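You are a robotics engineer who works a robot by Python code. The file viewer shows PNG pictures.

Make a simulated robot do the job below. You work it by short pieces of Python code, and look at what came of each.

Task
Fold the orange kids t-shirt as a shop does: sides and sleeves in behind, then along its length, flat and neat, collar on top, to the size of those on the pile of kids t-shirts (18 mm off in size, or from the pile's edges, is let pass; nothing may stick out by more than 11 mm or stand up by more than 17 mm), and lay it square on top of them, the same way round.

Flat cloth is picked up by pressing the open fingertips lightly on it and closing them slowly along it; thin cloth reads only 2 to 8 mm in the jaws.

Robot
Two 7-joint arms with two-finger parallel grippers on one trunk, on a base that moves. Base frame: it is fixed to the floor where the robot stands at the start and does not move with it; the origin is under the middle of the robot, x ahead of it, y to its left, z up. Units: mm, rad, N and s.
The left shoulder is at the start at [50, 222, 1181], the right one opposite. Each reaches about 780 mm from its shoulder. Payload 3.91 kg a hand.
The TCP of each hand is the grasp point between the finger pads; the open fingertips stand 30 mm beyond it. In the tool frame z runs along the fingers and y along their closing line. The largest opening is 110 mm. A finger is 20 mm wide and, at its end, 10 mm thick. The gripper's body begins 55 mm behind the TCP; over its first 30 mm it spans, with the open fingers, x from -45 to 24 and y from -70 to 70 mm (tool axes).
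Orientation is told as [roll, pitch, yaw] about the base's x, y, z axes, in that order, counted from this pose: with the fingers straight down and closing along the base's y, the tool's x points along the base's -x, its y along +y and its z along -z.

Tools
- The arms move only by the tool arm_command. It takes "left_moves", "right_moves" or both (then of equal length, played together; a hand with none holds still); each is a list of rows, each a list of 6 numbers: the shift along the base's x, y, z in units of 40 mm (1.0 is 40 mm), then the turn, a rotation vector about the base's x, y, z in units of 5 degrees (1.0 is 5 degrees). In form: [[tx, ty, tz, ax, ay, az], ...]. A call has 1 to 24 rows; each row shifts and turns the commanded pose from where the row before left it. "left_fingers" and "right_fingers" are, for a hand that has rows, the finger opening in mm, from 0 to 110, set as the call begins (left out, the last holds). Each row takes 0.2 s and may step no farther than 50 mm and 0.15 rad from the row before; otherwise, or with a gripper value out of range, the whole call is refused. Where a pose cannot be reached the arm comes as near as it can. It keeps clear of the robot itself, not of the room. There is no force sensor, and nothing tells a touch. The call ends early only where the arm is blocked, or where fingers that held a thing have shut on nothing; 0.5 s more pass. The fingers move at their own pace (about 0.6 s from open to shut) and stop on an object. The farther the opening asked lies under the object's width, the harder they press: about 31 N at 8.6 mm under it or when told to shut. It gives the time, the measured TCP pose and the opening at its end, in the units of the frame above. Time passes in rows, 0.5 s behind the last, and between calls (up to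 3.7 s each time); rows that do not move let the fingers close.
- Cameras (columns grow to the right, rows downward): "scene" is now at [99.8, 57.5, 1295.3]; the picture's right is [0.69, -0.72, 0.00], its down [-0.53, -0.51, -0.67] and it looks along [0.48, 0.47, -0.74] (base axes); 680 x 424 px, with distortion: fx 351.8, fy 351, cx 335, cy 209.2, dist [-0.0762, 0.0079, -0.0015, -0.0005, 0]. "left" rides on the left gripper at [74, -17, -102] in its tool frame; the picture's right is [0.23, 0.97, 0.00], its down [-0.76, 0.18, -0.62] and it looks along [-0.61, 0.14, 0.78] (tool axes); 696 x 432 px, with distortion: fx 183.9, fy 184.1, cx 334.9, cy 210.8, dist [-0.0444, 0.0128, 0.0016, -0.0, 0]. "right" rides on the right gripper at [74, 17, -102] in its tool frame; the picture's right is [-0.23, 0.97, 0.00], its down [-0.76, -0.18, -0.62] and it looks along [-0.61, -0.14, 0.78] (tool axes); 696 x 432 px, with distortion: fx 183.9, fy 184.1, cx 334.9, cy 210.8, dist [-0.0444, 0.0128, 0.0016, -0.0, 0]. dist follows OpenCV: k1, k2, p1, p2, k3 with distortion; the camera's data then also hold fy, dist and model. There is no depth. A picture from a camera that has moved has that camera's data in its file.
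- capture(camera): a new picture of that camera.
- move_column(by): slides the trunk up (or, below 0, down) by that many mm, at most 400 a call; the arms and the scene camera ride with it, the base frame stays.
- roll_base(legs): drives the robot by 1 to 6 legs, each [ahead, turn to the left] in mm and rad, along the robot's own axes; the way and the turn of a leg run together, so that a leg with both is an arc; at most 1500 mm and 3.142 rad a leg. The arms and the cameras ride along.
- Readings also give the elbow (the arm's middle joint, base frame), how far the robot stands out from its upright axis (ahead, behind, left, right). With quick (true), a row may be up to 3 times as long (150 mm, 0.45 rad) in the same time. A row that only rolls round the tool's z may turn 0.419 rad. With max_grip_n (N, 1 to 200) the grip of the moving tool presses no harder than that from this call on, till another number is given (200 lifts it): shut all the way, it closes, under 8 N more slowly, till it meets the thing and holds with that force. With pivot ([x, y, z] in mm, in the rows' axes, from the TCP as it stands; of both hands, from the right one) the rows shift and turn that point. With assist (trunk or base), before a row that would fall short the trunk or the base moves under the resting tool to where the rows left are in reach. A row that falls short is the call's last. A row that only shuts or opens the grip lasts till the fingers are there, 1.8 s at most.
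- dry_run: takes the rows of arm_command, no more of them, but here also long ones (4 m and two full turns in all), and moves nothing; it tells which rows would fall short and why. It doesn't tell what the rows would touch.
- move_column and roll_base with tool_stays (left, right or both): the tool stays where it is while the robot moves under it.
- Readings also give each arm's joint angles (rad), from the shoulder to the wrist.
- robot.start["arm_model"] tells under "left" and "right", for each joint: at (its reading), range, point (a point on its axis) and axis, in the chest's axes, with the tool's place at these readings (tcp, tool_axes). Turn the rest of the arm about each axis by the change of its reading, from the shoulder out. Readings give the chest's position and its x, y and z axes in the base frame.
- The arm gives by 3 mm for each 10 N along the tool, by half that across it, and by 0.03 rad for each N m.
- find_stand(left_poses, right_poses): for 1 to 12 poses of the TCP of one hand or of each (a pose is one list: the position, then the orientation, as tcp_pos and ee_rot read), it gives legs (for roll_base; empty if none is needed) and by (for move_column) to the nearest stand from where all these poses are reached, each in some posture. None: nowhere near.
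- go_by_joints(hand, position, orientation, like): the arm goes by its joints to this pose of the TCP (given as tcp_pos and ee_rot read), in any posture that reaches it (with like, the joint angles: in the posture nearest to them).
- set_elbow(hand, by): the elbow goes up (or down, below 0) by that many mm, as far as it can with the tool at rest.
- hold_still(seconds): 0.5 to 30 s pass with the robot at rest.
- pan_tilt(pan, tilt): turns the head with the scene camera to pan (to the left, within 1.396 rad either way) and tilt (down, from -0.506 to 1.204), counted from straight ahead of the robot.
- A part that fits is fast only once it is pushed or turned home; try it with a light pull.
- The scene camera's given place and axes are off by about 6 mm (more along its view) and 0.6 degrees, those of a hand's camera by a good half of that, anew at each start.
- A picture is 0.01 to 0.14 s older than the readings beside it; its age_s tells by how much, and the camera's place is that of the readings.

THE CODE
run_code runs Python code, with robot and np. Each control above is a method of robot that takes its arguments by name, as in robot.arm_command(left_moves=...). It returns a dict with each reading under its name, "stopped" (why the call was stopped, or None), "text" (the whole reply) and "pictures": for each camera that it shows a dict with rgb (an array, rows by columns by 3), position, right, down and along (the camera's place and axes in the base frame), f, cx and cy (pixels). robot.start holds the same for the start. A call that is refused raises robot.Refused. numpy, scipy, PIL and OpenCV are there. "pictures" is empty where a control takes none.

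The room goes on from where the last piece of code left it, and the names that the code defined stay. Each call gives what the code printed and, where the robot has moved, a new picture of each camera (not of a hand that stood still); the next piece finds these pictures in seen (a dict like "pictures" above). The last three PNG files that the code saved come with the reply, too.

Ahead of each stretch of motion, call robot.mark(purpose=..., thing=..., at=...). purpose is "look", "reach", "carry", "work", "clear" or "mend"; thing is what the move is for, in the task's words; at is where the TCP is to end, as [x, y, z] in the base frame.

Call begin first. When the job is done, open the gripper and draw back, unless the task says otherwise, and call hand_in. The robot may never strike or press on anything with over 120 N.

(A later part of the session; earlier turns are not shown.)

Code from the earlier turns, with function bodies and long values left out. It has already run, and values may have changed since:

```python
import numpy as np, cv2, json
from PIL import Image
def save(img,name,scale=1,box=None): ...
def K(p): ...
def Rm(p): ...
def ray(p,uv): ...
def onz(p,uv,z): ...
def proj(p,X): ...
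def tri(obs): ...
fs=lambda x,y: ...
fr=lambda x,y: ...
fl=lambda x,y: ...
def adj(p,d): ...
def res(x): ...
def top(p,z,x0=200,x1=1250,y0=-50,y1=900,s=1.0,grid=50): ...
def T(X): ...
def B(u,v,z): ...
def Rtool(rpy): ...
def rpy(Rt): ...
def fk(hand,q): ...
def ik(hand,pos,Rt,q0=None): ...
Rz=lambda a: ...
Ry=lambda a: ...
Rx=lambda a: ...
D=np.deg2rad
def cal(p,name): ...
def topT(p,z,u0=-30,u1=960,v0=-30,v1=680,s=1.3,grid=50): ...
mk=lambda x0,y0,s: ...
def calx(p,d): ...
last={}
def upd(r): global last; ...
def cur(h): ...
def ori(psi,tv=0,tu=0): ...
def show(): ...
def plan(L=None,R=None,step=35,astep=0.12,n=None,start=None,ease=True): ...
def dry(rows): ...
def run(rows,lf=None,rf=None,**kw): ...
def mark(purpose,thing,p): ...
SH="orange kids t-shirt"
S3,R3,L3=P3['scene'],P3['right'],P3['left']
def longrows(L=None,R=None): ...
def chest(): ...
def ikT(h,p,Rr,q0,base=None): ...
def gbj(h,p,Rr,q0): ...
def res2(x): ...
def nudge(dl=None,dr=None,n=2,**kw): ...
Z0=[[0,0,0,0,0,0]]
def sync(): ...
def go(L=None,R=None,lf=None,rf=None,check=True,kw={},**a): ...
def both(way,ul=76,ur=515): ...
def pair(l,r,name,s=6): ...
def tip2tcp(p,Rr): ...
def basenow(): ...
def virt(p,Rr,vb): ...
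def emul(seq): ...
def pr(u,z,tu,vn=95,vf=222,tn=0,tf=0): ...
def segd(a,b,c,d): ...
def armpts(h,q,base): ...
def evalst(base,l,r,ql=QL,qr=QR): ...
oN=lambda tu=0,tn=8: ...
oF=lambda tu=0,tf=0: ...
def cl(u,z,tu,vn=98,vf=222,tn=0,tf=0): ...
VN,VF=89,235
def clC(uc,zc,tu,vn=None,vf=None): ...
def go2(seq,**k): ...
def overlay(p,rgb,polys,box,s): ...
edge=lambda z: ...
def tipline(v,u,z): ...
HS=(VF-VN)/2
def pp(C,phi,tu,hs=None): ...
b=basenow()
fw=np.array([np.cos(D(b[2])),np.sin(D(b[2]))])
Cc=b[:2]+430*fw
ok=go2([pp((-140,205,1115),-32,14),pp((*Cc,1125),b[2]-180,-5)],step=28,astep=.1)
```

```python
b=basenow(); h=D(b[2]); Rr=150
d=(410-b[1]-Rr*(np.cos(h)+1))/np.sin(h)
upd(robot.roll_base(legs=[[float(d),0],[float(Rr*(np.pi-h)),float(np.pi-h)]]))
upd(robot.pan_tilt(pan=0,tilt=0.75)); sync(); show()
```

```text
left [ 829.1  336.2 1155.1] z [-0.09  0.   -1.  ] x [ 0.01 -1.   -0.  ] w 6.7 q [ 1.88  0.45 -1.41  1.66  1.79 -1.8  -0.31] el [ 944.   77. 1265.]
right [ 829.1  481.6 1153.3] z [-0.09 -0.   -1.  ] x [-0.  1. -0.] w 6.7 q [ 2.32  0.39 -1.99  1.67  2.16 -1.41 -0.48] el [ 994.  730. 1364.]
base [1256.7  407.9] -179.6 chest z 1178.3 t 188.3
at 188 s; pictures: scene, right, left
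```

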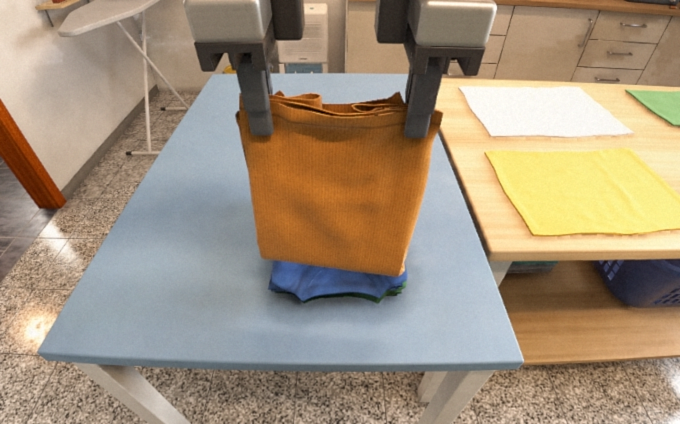

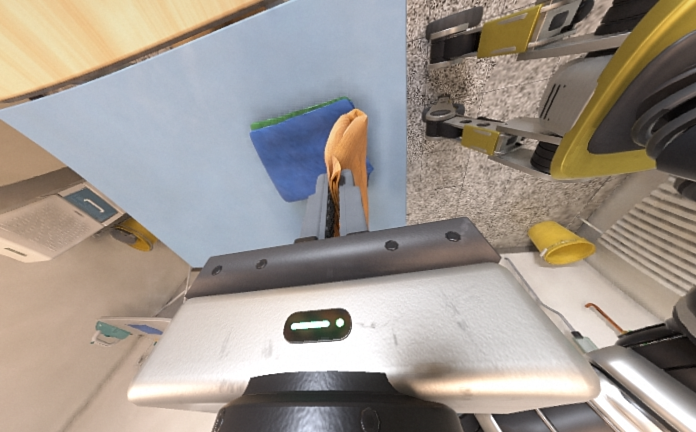

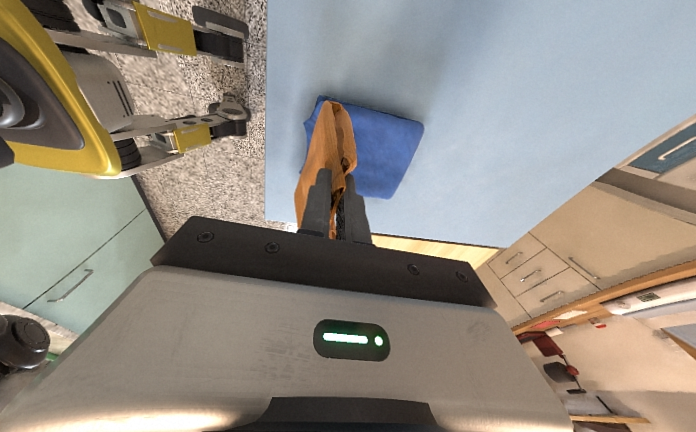

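```python
P16=dict(seen); c16=c={k:cal(v,k) for k,v in seen.items()}
save(seen['scene']['rgb'],'a.png',6,(220,80,460,320))
pair((285,80,435,215),(240,80,390,215),'b.png',6)
ims=[topT(k,884,u0=580,u1=900,v0=280,v1=550,s=2.2,grid=20) for k in (c['left'],c['right'],c['scene'],cal(R3,'right'))]
Image.fromarray(np.vstack([np.hstack(ims[:2]),np.hstack(ims[2:])])).save('c.png')
```

```text
at 188 s; pictures: a.png, b.png, c.png
```

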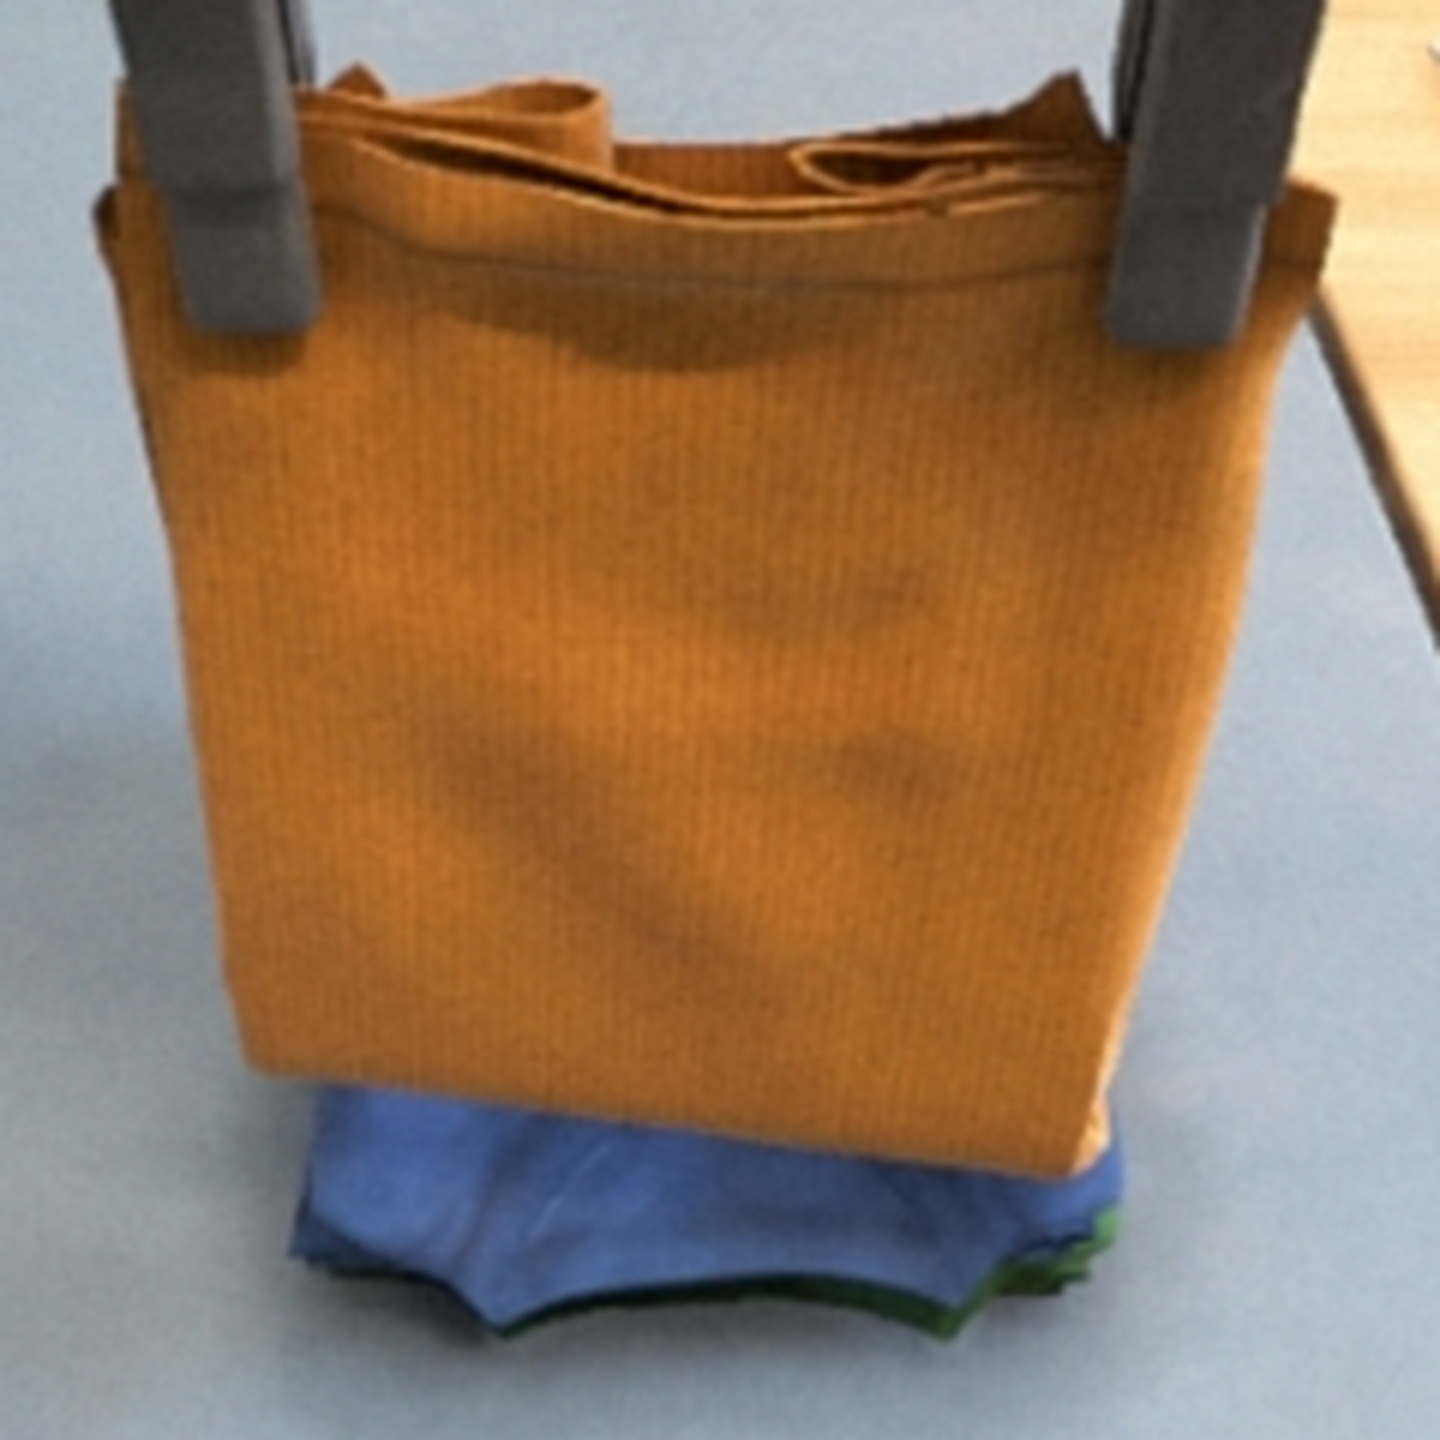

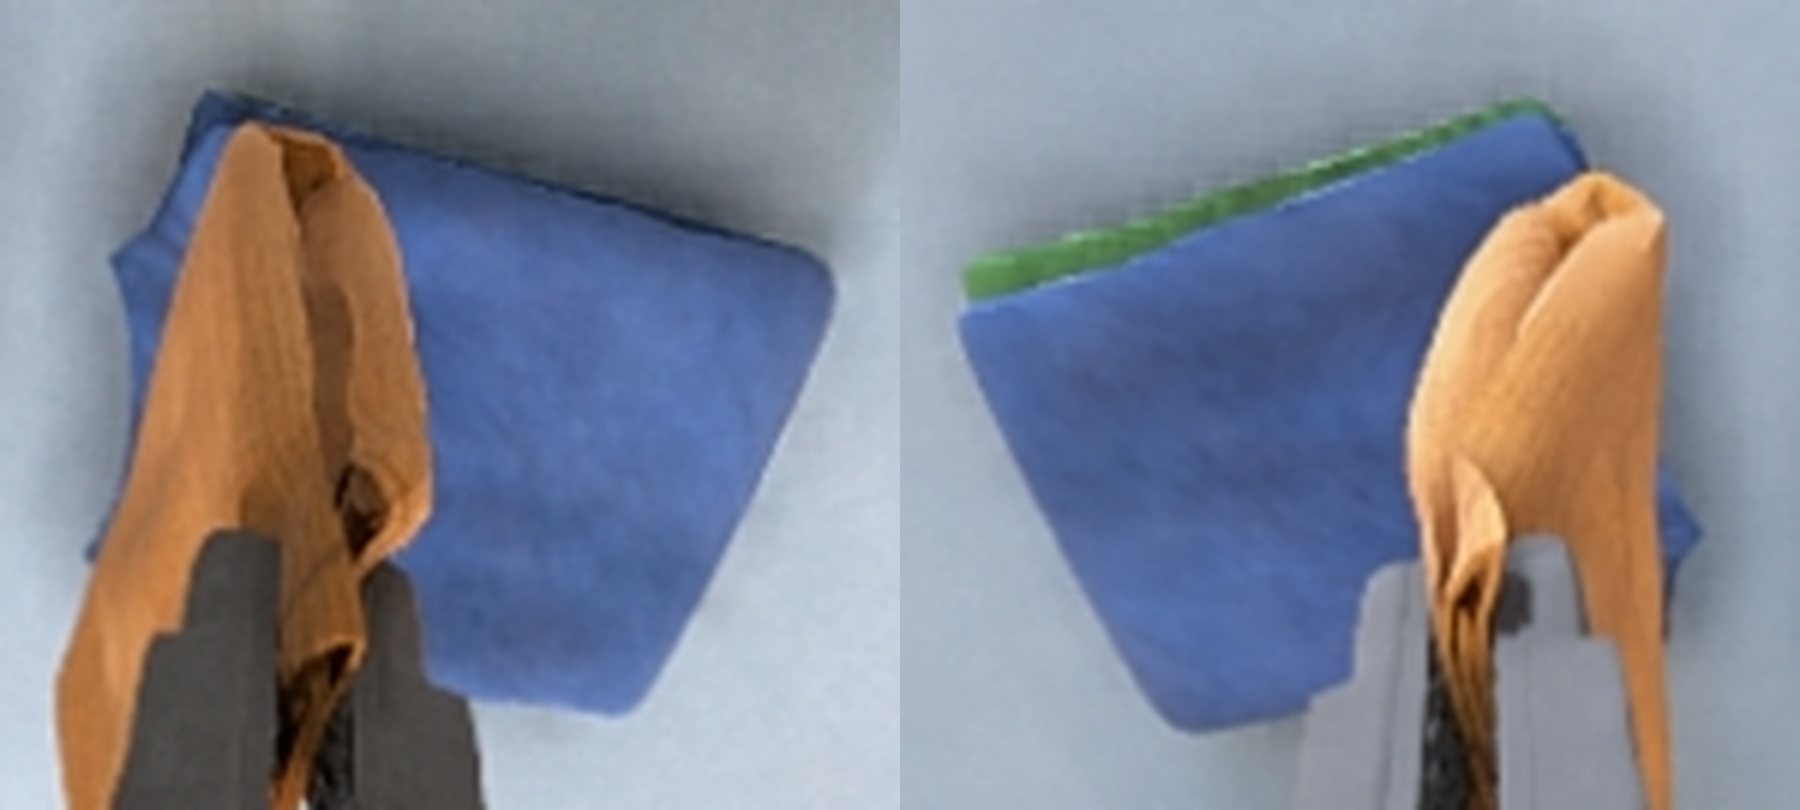

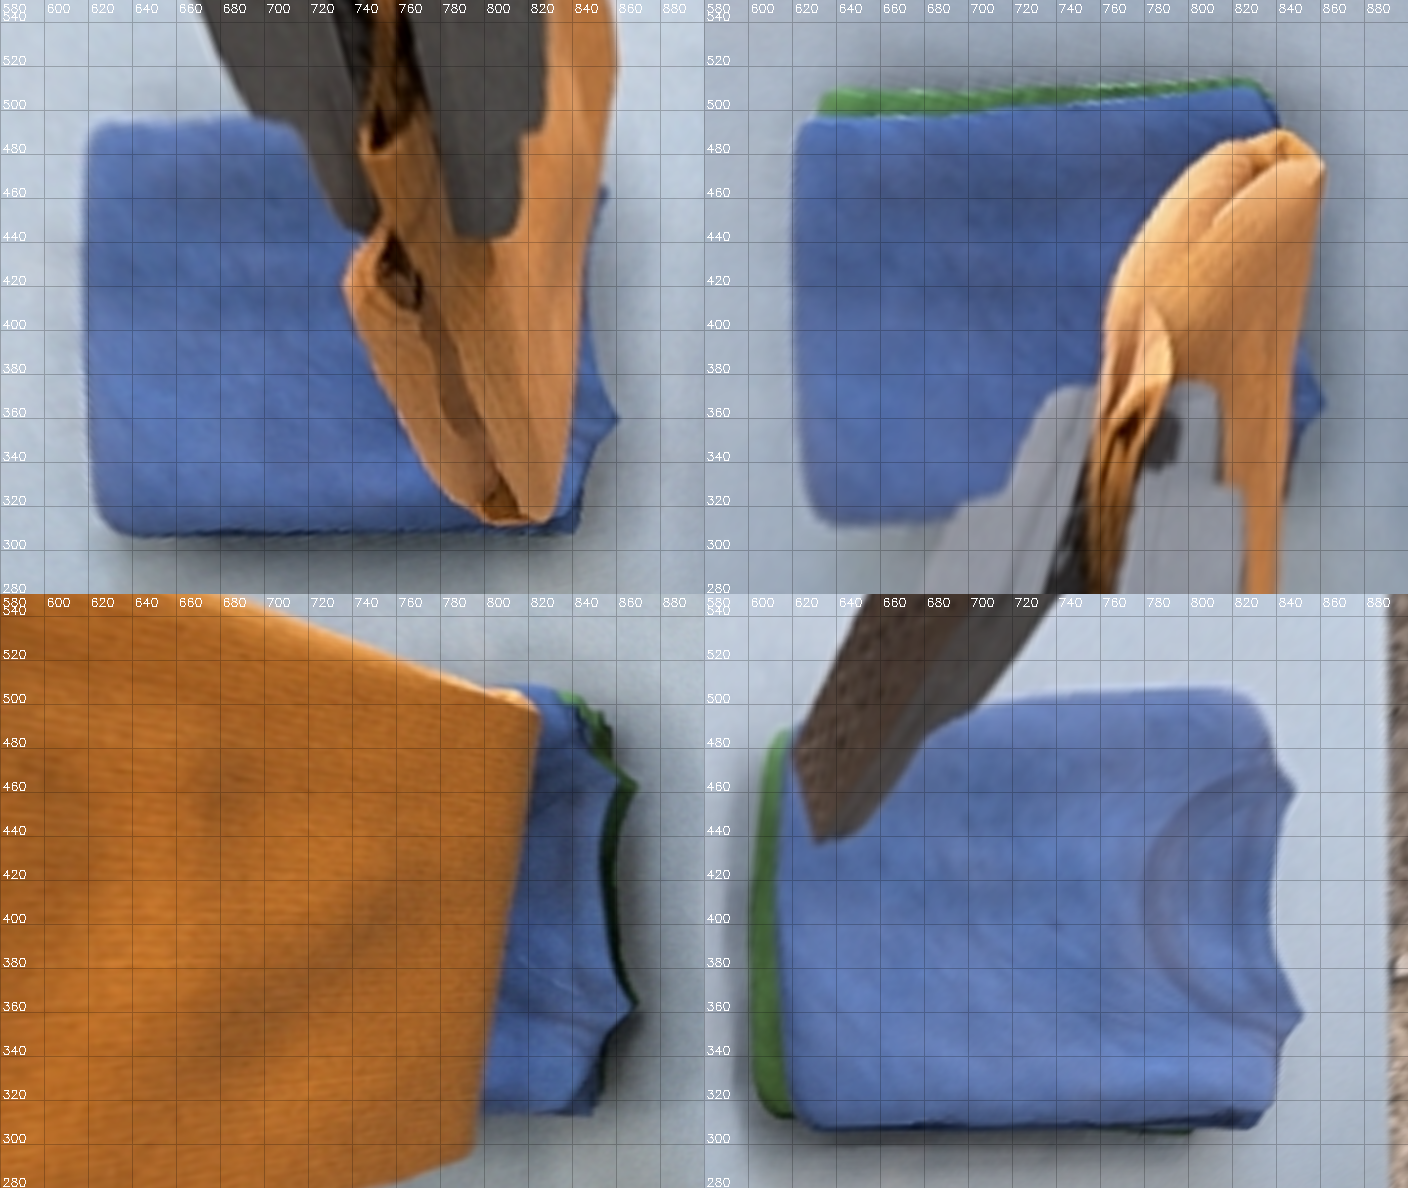

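```python
seq=[pp((700,407,1122),1,-15),pp((606,406,1102),1,-25),pp((634,406,1083),1,-28),pp((705,408,1046),1,-36),pp((774,410,978),1,-48),pp((808,411,922),1,-58),pp((816,411,903),1,-62)]
mark("carry",SH,seq[-1][1][0])
ok=go2(seq[:2],step=24); show()
p=robot.capture(camera='scene')['pictures']['scene']; save(p['rgb'],'a.png',5,(220,40,460,320))
```

```text
dry(11): every row is in reach
left [ 619.9  333.1 1129.6] z [-0.42 -0.01 -0.91] x [ 0.02 -1.    0.  ] w 6.7 q [ 1.79  0.18 -1.52  0.92  1.39 -1.45 -0.8 ] el [ 917.  154. 1243.]
right [ 617.9  480.2 1130.7] z [-0.42 -0.01 -0.91] x [-0.02  1.   -0.  ] w 6.7 q [ 2.02  0.11 -2.06  0.91  1.91 -1.2  -0.86] el [ 934.  647. 1300.]
base [1256.7  407.9] -179.6 chest z 1178.4 t 191.5
at 192 s; pictures: scene, right, left, a.png
```

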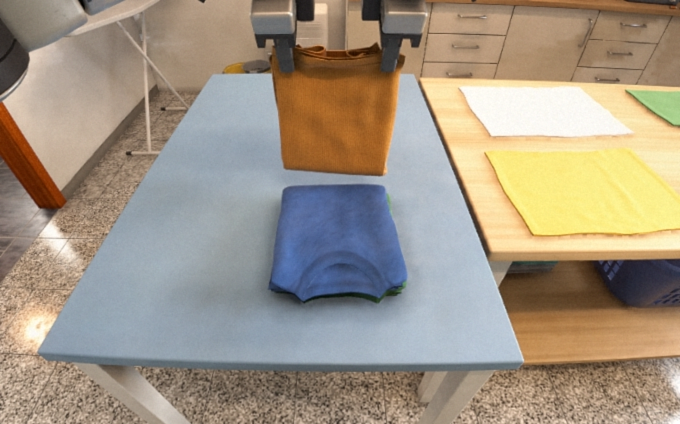

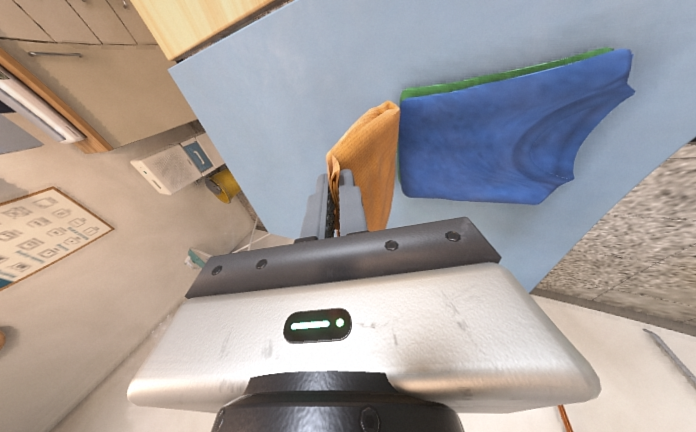

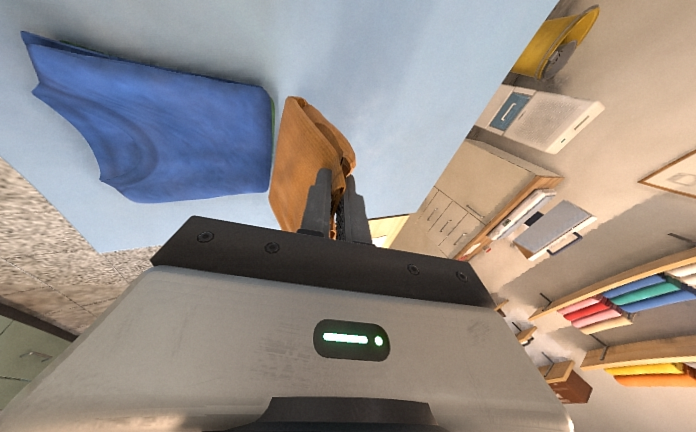

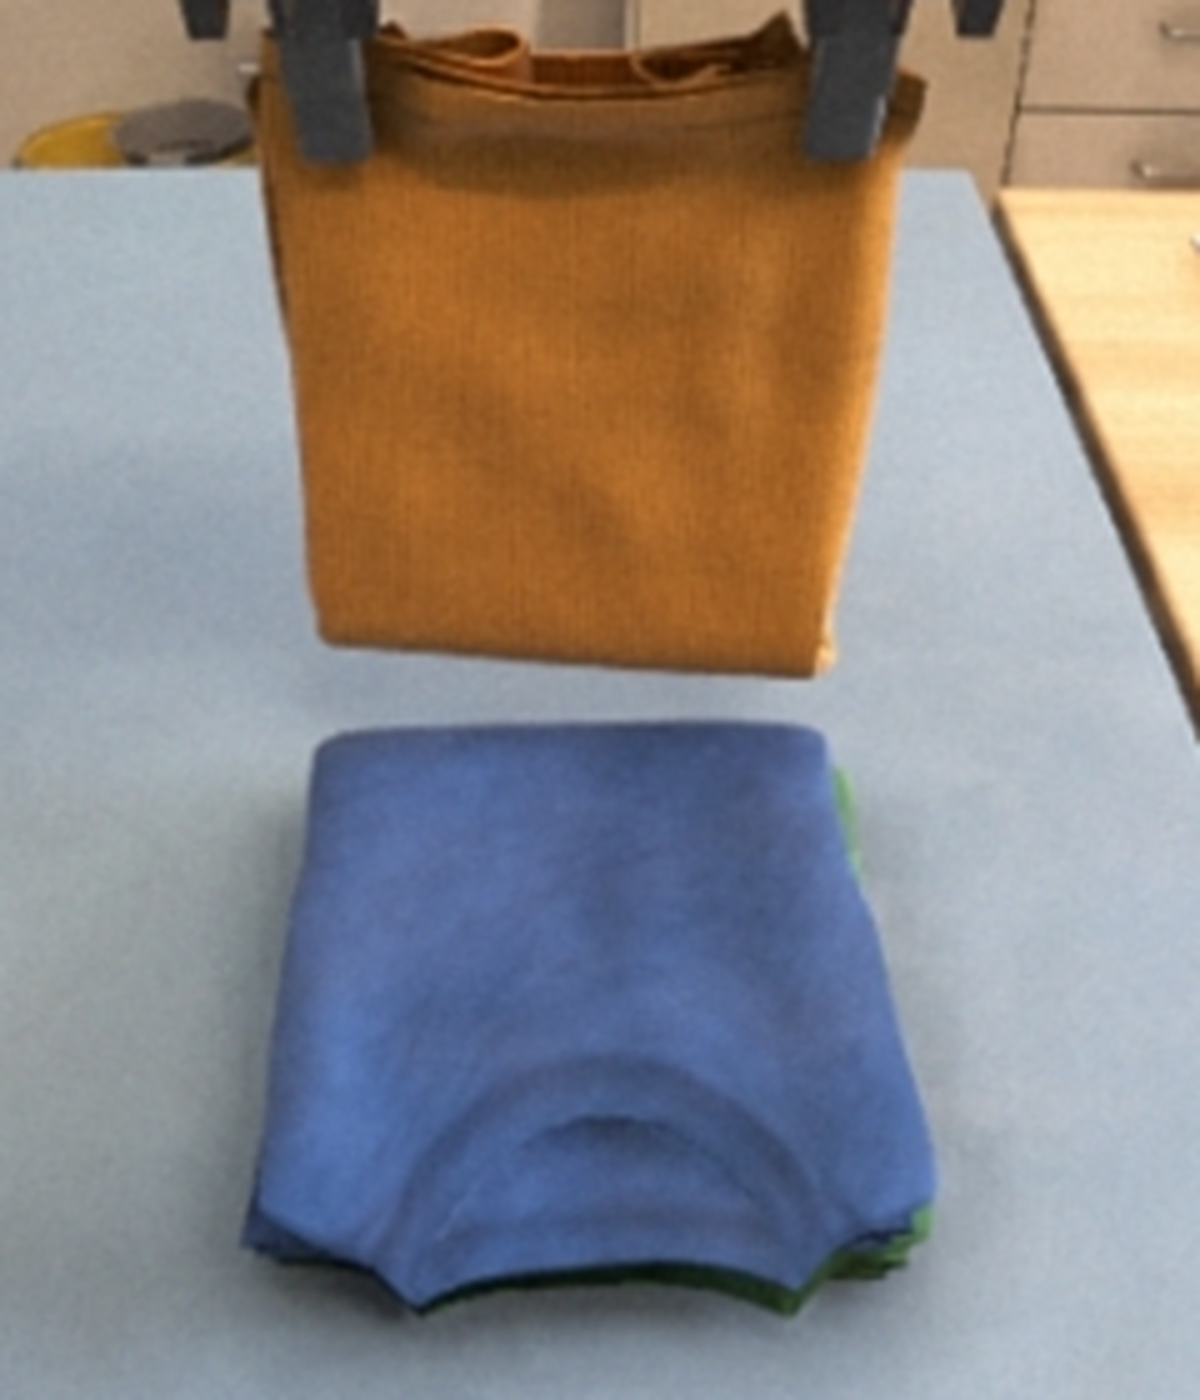

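```python
P17=dict(seen); c17=c={k:cal(v,k) for k,v in seen.items()}
s5=mk(220,40,5)
for k,o in {'pk low-v corner':[(c['scene'],s5(322,642)),(c['left'],(287,97))],'pk high-v corner':[(c['scene'],s5(815,677)),(c['right'],(399,108)),(c['left'],(269,198))],
 'blue tip lo':[(c['scene'],s5(415,1306)),(c['left'],(31,93)),(c['right'],(574,180))],'blue tip hi':[(c['scene'],s5(797,1292)),(c['left'],(99,179)),(c['right'],(635,91))],
 'blue fold lo':[(c['scene'],s5(318,745)),(c['left'],(269,93)),(c['right'],(404,195))],'blue fold hi':[(c['scene'],s5(820,730)),(c['left'],(267,190)),(c['right'],(401,103))]}.items():
    X,e=tri(o); print(k,T(X).round(0),e)
ims=[topT(k,884,u0=570,u1=890,v0=280,v1=550,s=2.2,grid=20) for k in (c['left'],c['right'],c['scene'])]
Image.fromarray(np.vstack([np.hstack(ims[:2]),np.hstack([ims[2],topT(c['scene'],890,u0=570,u1=890,v0=280,v1=550,s=2.2,grid=20)])])).save('c.png')
```

```text
pk low-v corner [602. 310. 908.] [0.3, 0.3]
pk high-v corner [621. 490. 910.] [1.4, 1.1, 1.9]
blue tip lo [862. 361. 878.] [1.4, 1.7, 2.0]
blue tip hi [857. 467. 876.] [0.3, 1.1, 1.0]
blue fold lo [625. 311. 881.] [3.1, 4.1, 1.2]
blue fold hi [620. 492. 883.] [2.5, 0.9, 1.9]
at 192 s; pictures: c.png
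```

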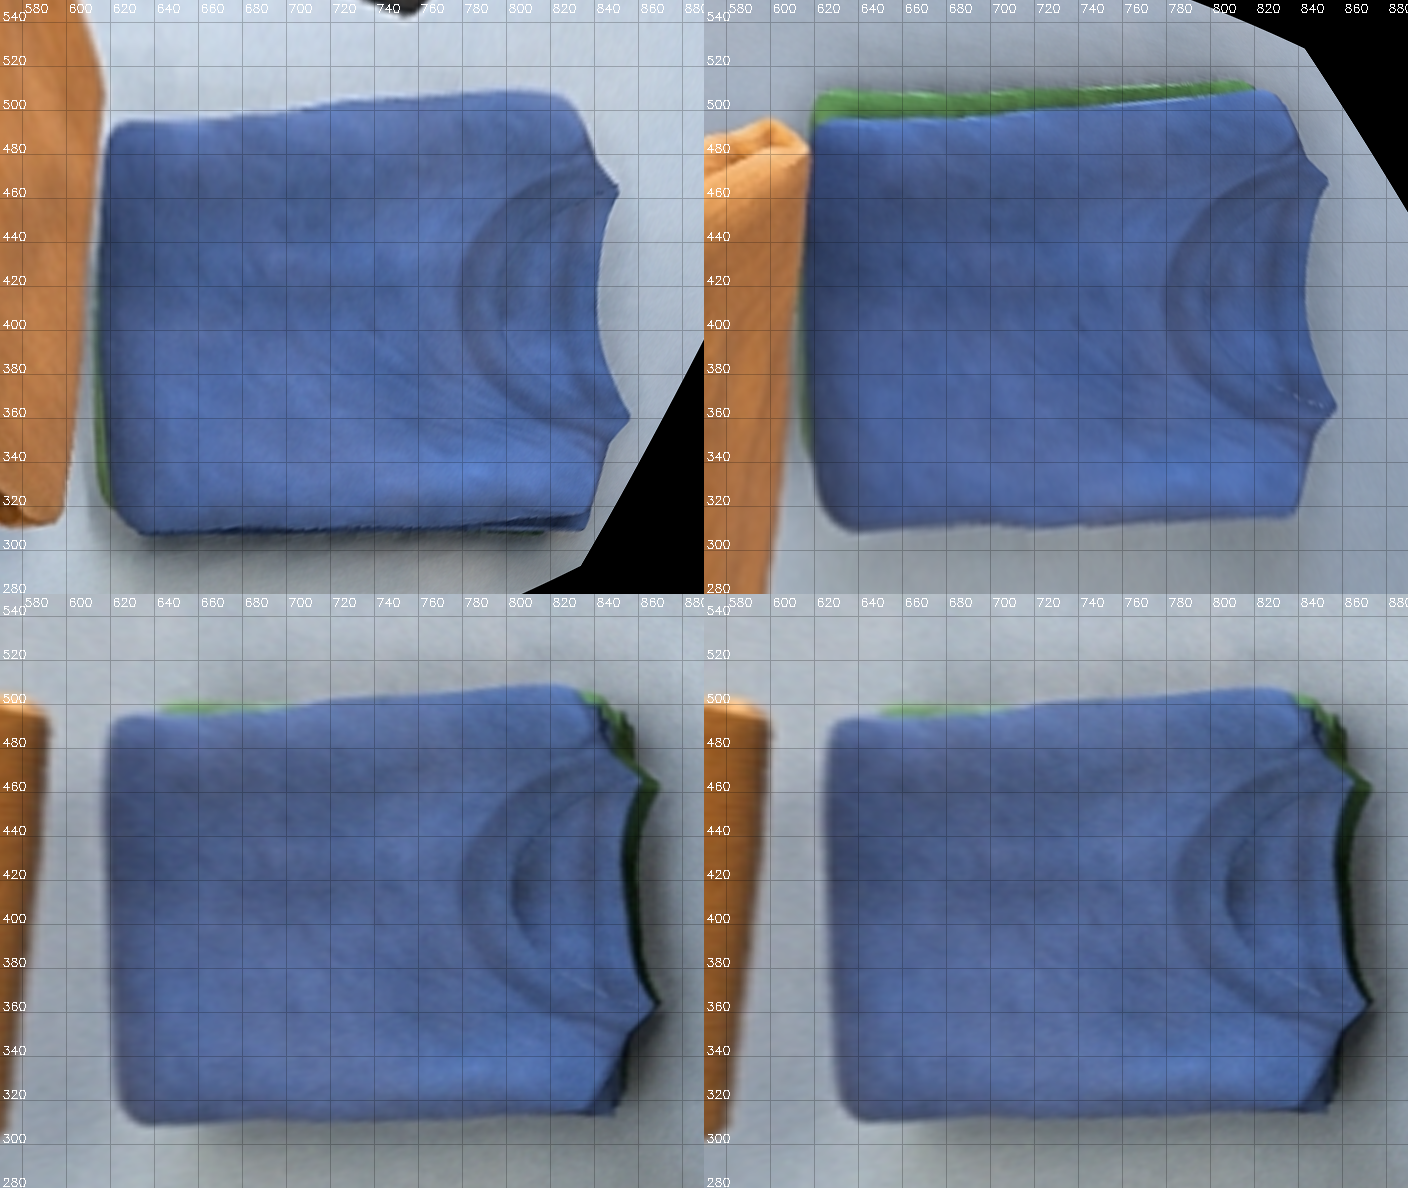

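```python
seq=[pp((634,408,1081),1,-28),pp((705,409,1044),1,-36),pp((772,410,978),1,-48),pp((805,411,924),1,-58),pp((813,411,904),1,-62)]
ok=go2(seq,step=17); show()
```

```text
dry(22): every row is in reach
left [840.9 338.6 919.2] z [-0.88 -0.01 -0.47] x [ 0.02 -1.   -0.  ] w 6.7 q [ 1.4   0.4  -2.1   2.19  0.08 -1.7   0.51] el [ 933.   86. 1122.]
right [838.8 485.2 920.3] z [-0.88 -0.02 -0.47] x [-0.02  1.   -0.  ] w 6.7 q [ 1.57  0.34 -2.28  2.21  0.15 -1.63  0.68] el [ 920.  715. 1167.]
base [1256.7  407.9] -179.6 chest z 1180.8 t 196.9
at 197 s; pictures: scene, right, left
```

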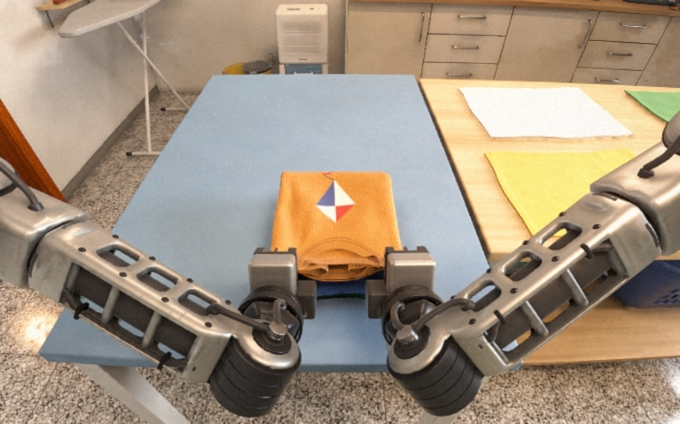

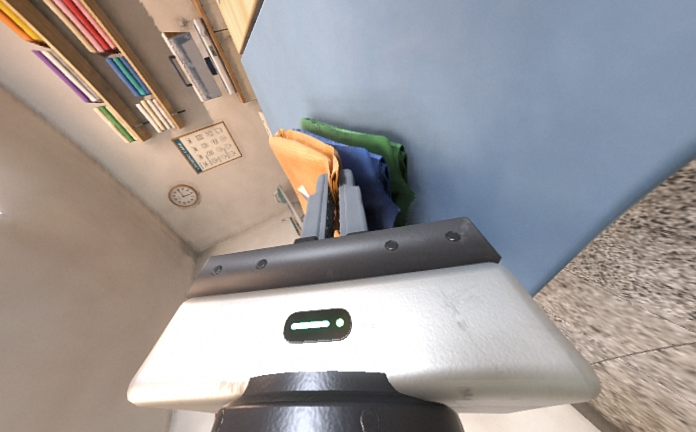

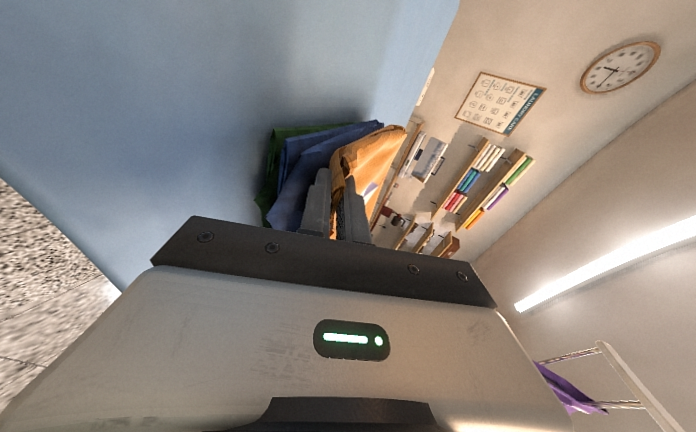

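```python
P18=dict(seen); c18=c={k:cal(v,k) for k,v in seen.items()}
save(seen['scene']['rgb'],'a.png',7,(240,150,440,320))
pair((250,100,430,240),(250,100,430,240),'b.png',5)
for k,o in {'fold lo':[(c['scene'],(282,173)),(c['left'],(405,131))],'fold hi':[(c['scene'],(389,174)),(c['right'],(271,138))]}.items():
    X,e=tri(o); print(k,T(X).round(0),e)
Image.fromarray(topT(c['scene'],905,u0=570,u1=890,v0=280,v1=550,s=3,grid=20)).save('c.png')
```

```text
fold lo [631. 311. 921.] [0.3, 0.3]
fold hi [636. 497. 923.] [1.3, 1.3]
at 197 s; pictures: a.png, b.png, c.png
```

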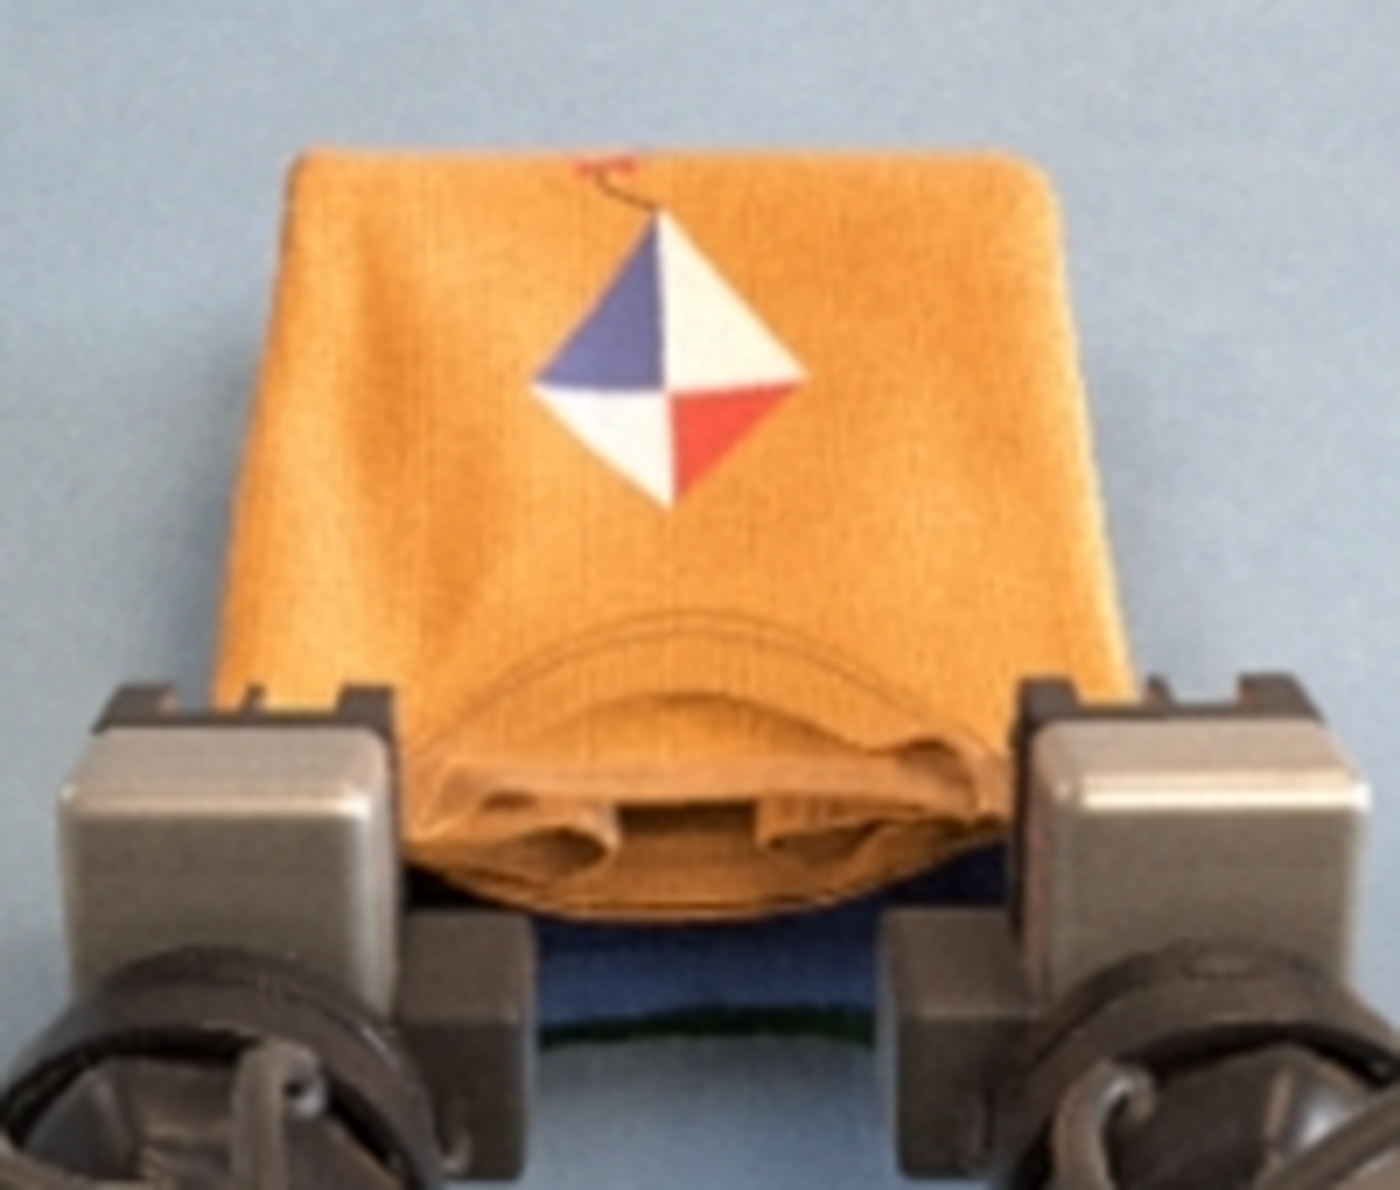

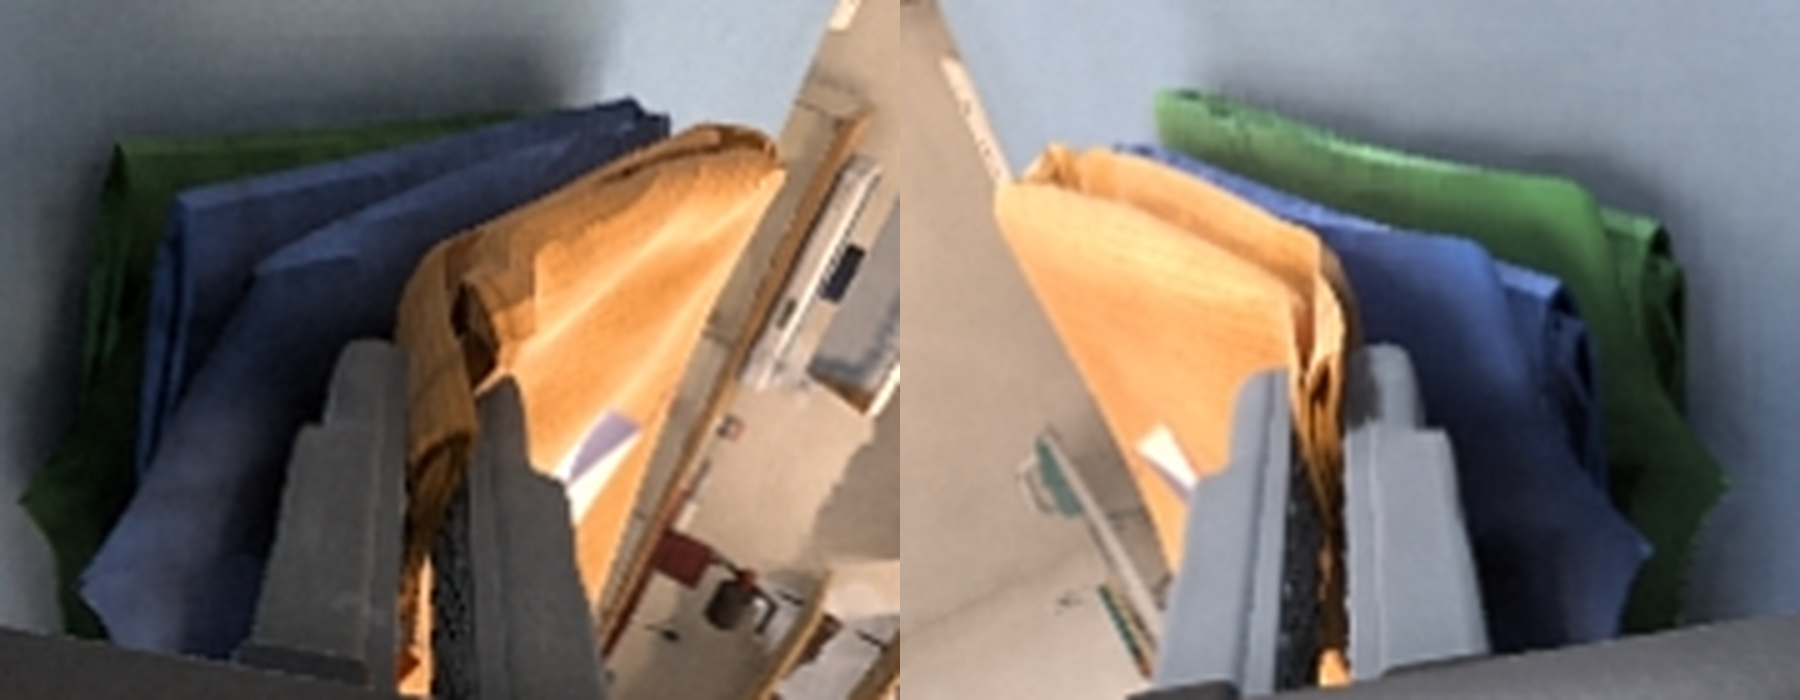

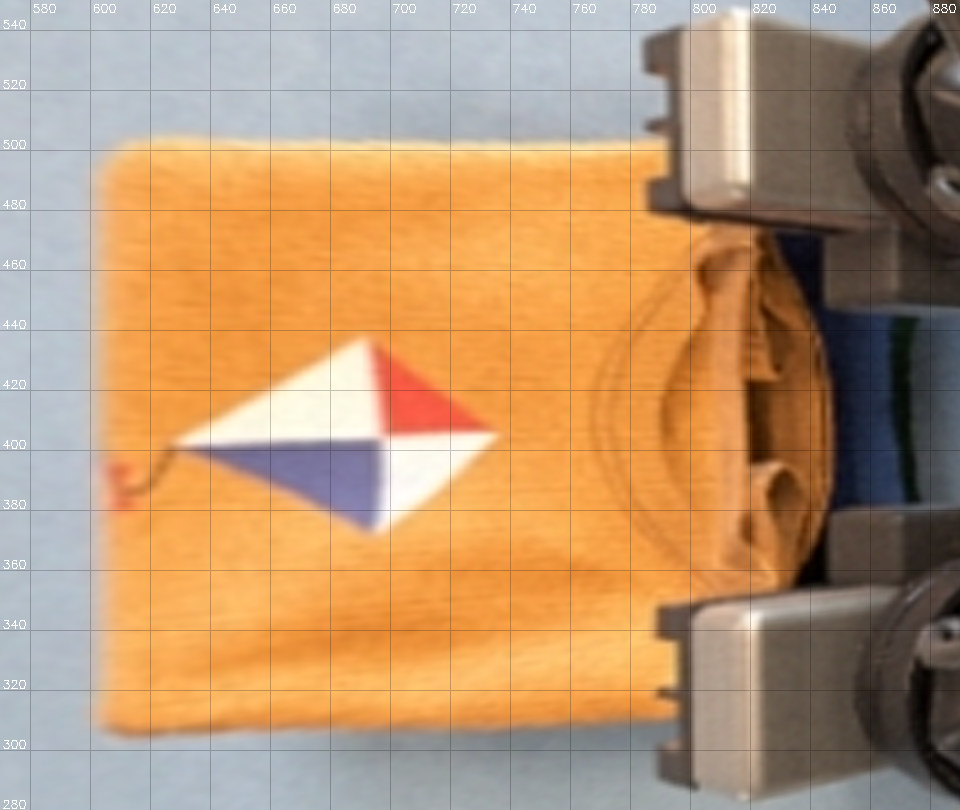

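```python
mark("clear",SH,(900,560,1000))
go2([pp((811,411,910),1,-62)],n=1,check=False)
go2([pp((810,411,911),1,-62)],n=2,lf=24,rf=24,check=False)
ok=go2([pp((842,411,910),1,-60),pp((876,412,912),1,-55),pp((888,412,950),1,-38,hs=100),pp((860,412,1000),1,-20,hs=185)],step=14,astep=.1); show()
```

```text
dry(19): every row is in reach
left [ 874.3  227.2 1028.7] z [-0.35 -0.01 -0.94] x [ 0.01 -1.    0.  ] w 23.7 q [ 1.63  0.97 -1.52  2.32  1.32 -1.55 -0.22] el [1024.  -48. 1191.]
right [ 867.1  597.8 1029.9] z [-0.34 -0.01 -0.94] x [-0.02  1.   -0.  ] w 23.7 q [ 1.97  0.97 -1.89  2.3   1.4  -1.33 -0.25] el [1034.  867. 1243.]
base [1256.7  407.9] -179.6 chest z 1178.7 t 202.9
at 203 s; pictures: scene, right, left
```

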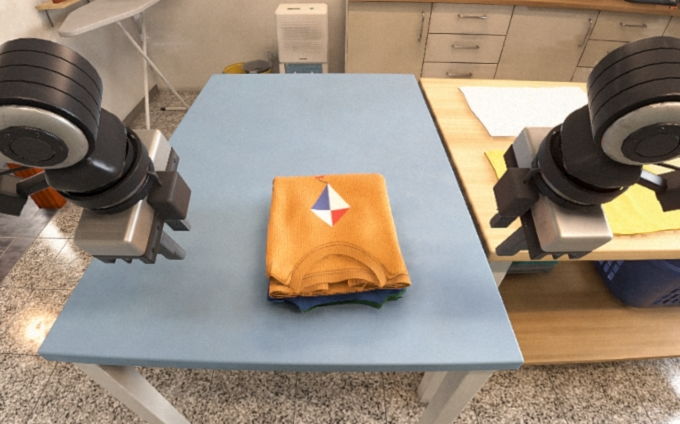

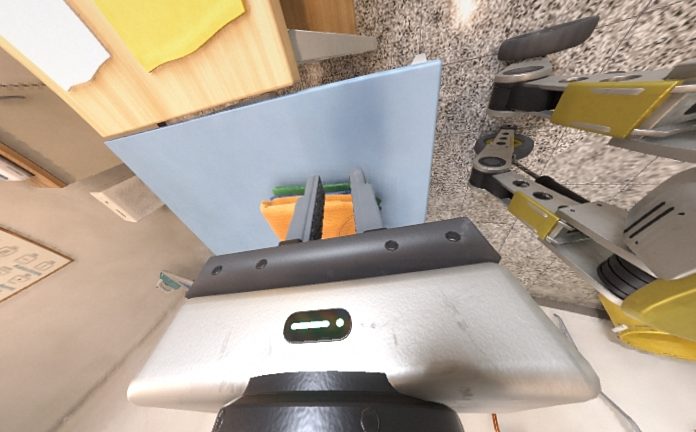

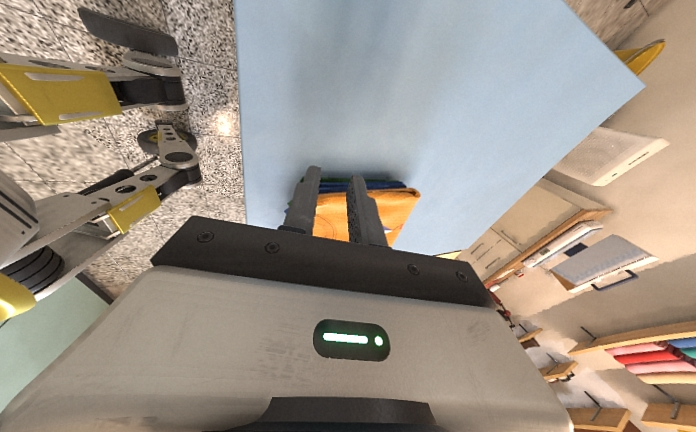

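```python
P19=dict(seen); c19=c={k:cal(v,k) for k,v in seen.items()}
save(seen['scene']['rgb'],'a.png',8,(250,160,425,320))
pair((275,160,435,250),(245,160,405,250),'b.png',5)
Image.fromarray(np.hstack([topT(c['scene'],910,u0=590,u1=900,v0=280,v1=550,s=2.5,grid=20),topT(c17['scene'],882,u0=590,u1=900,v0=280,v1=550,s=2.5,grid=20)])).save('c.png')
for k,o in {'fold lo':[(c['scene'],(274,177)),(c['left'],(421,195))],'fold hi':[(c['scene'],(383,176)),(c['right'],(260,207))]}.items():
    X,e=tri(o); print(k,T(X).round(0),e)
```

```text
fold lo [638. 297. 917.] [0.9, 0.9]
fold hi [636. 488. 917.] [0.2, 0.2]
at 203 s; pictures: a.png, b.png, c.png
```

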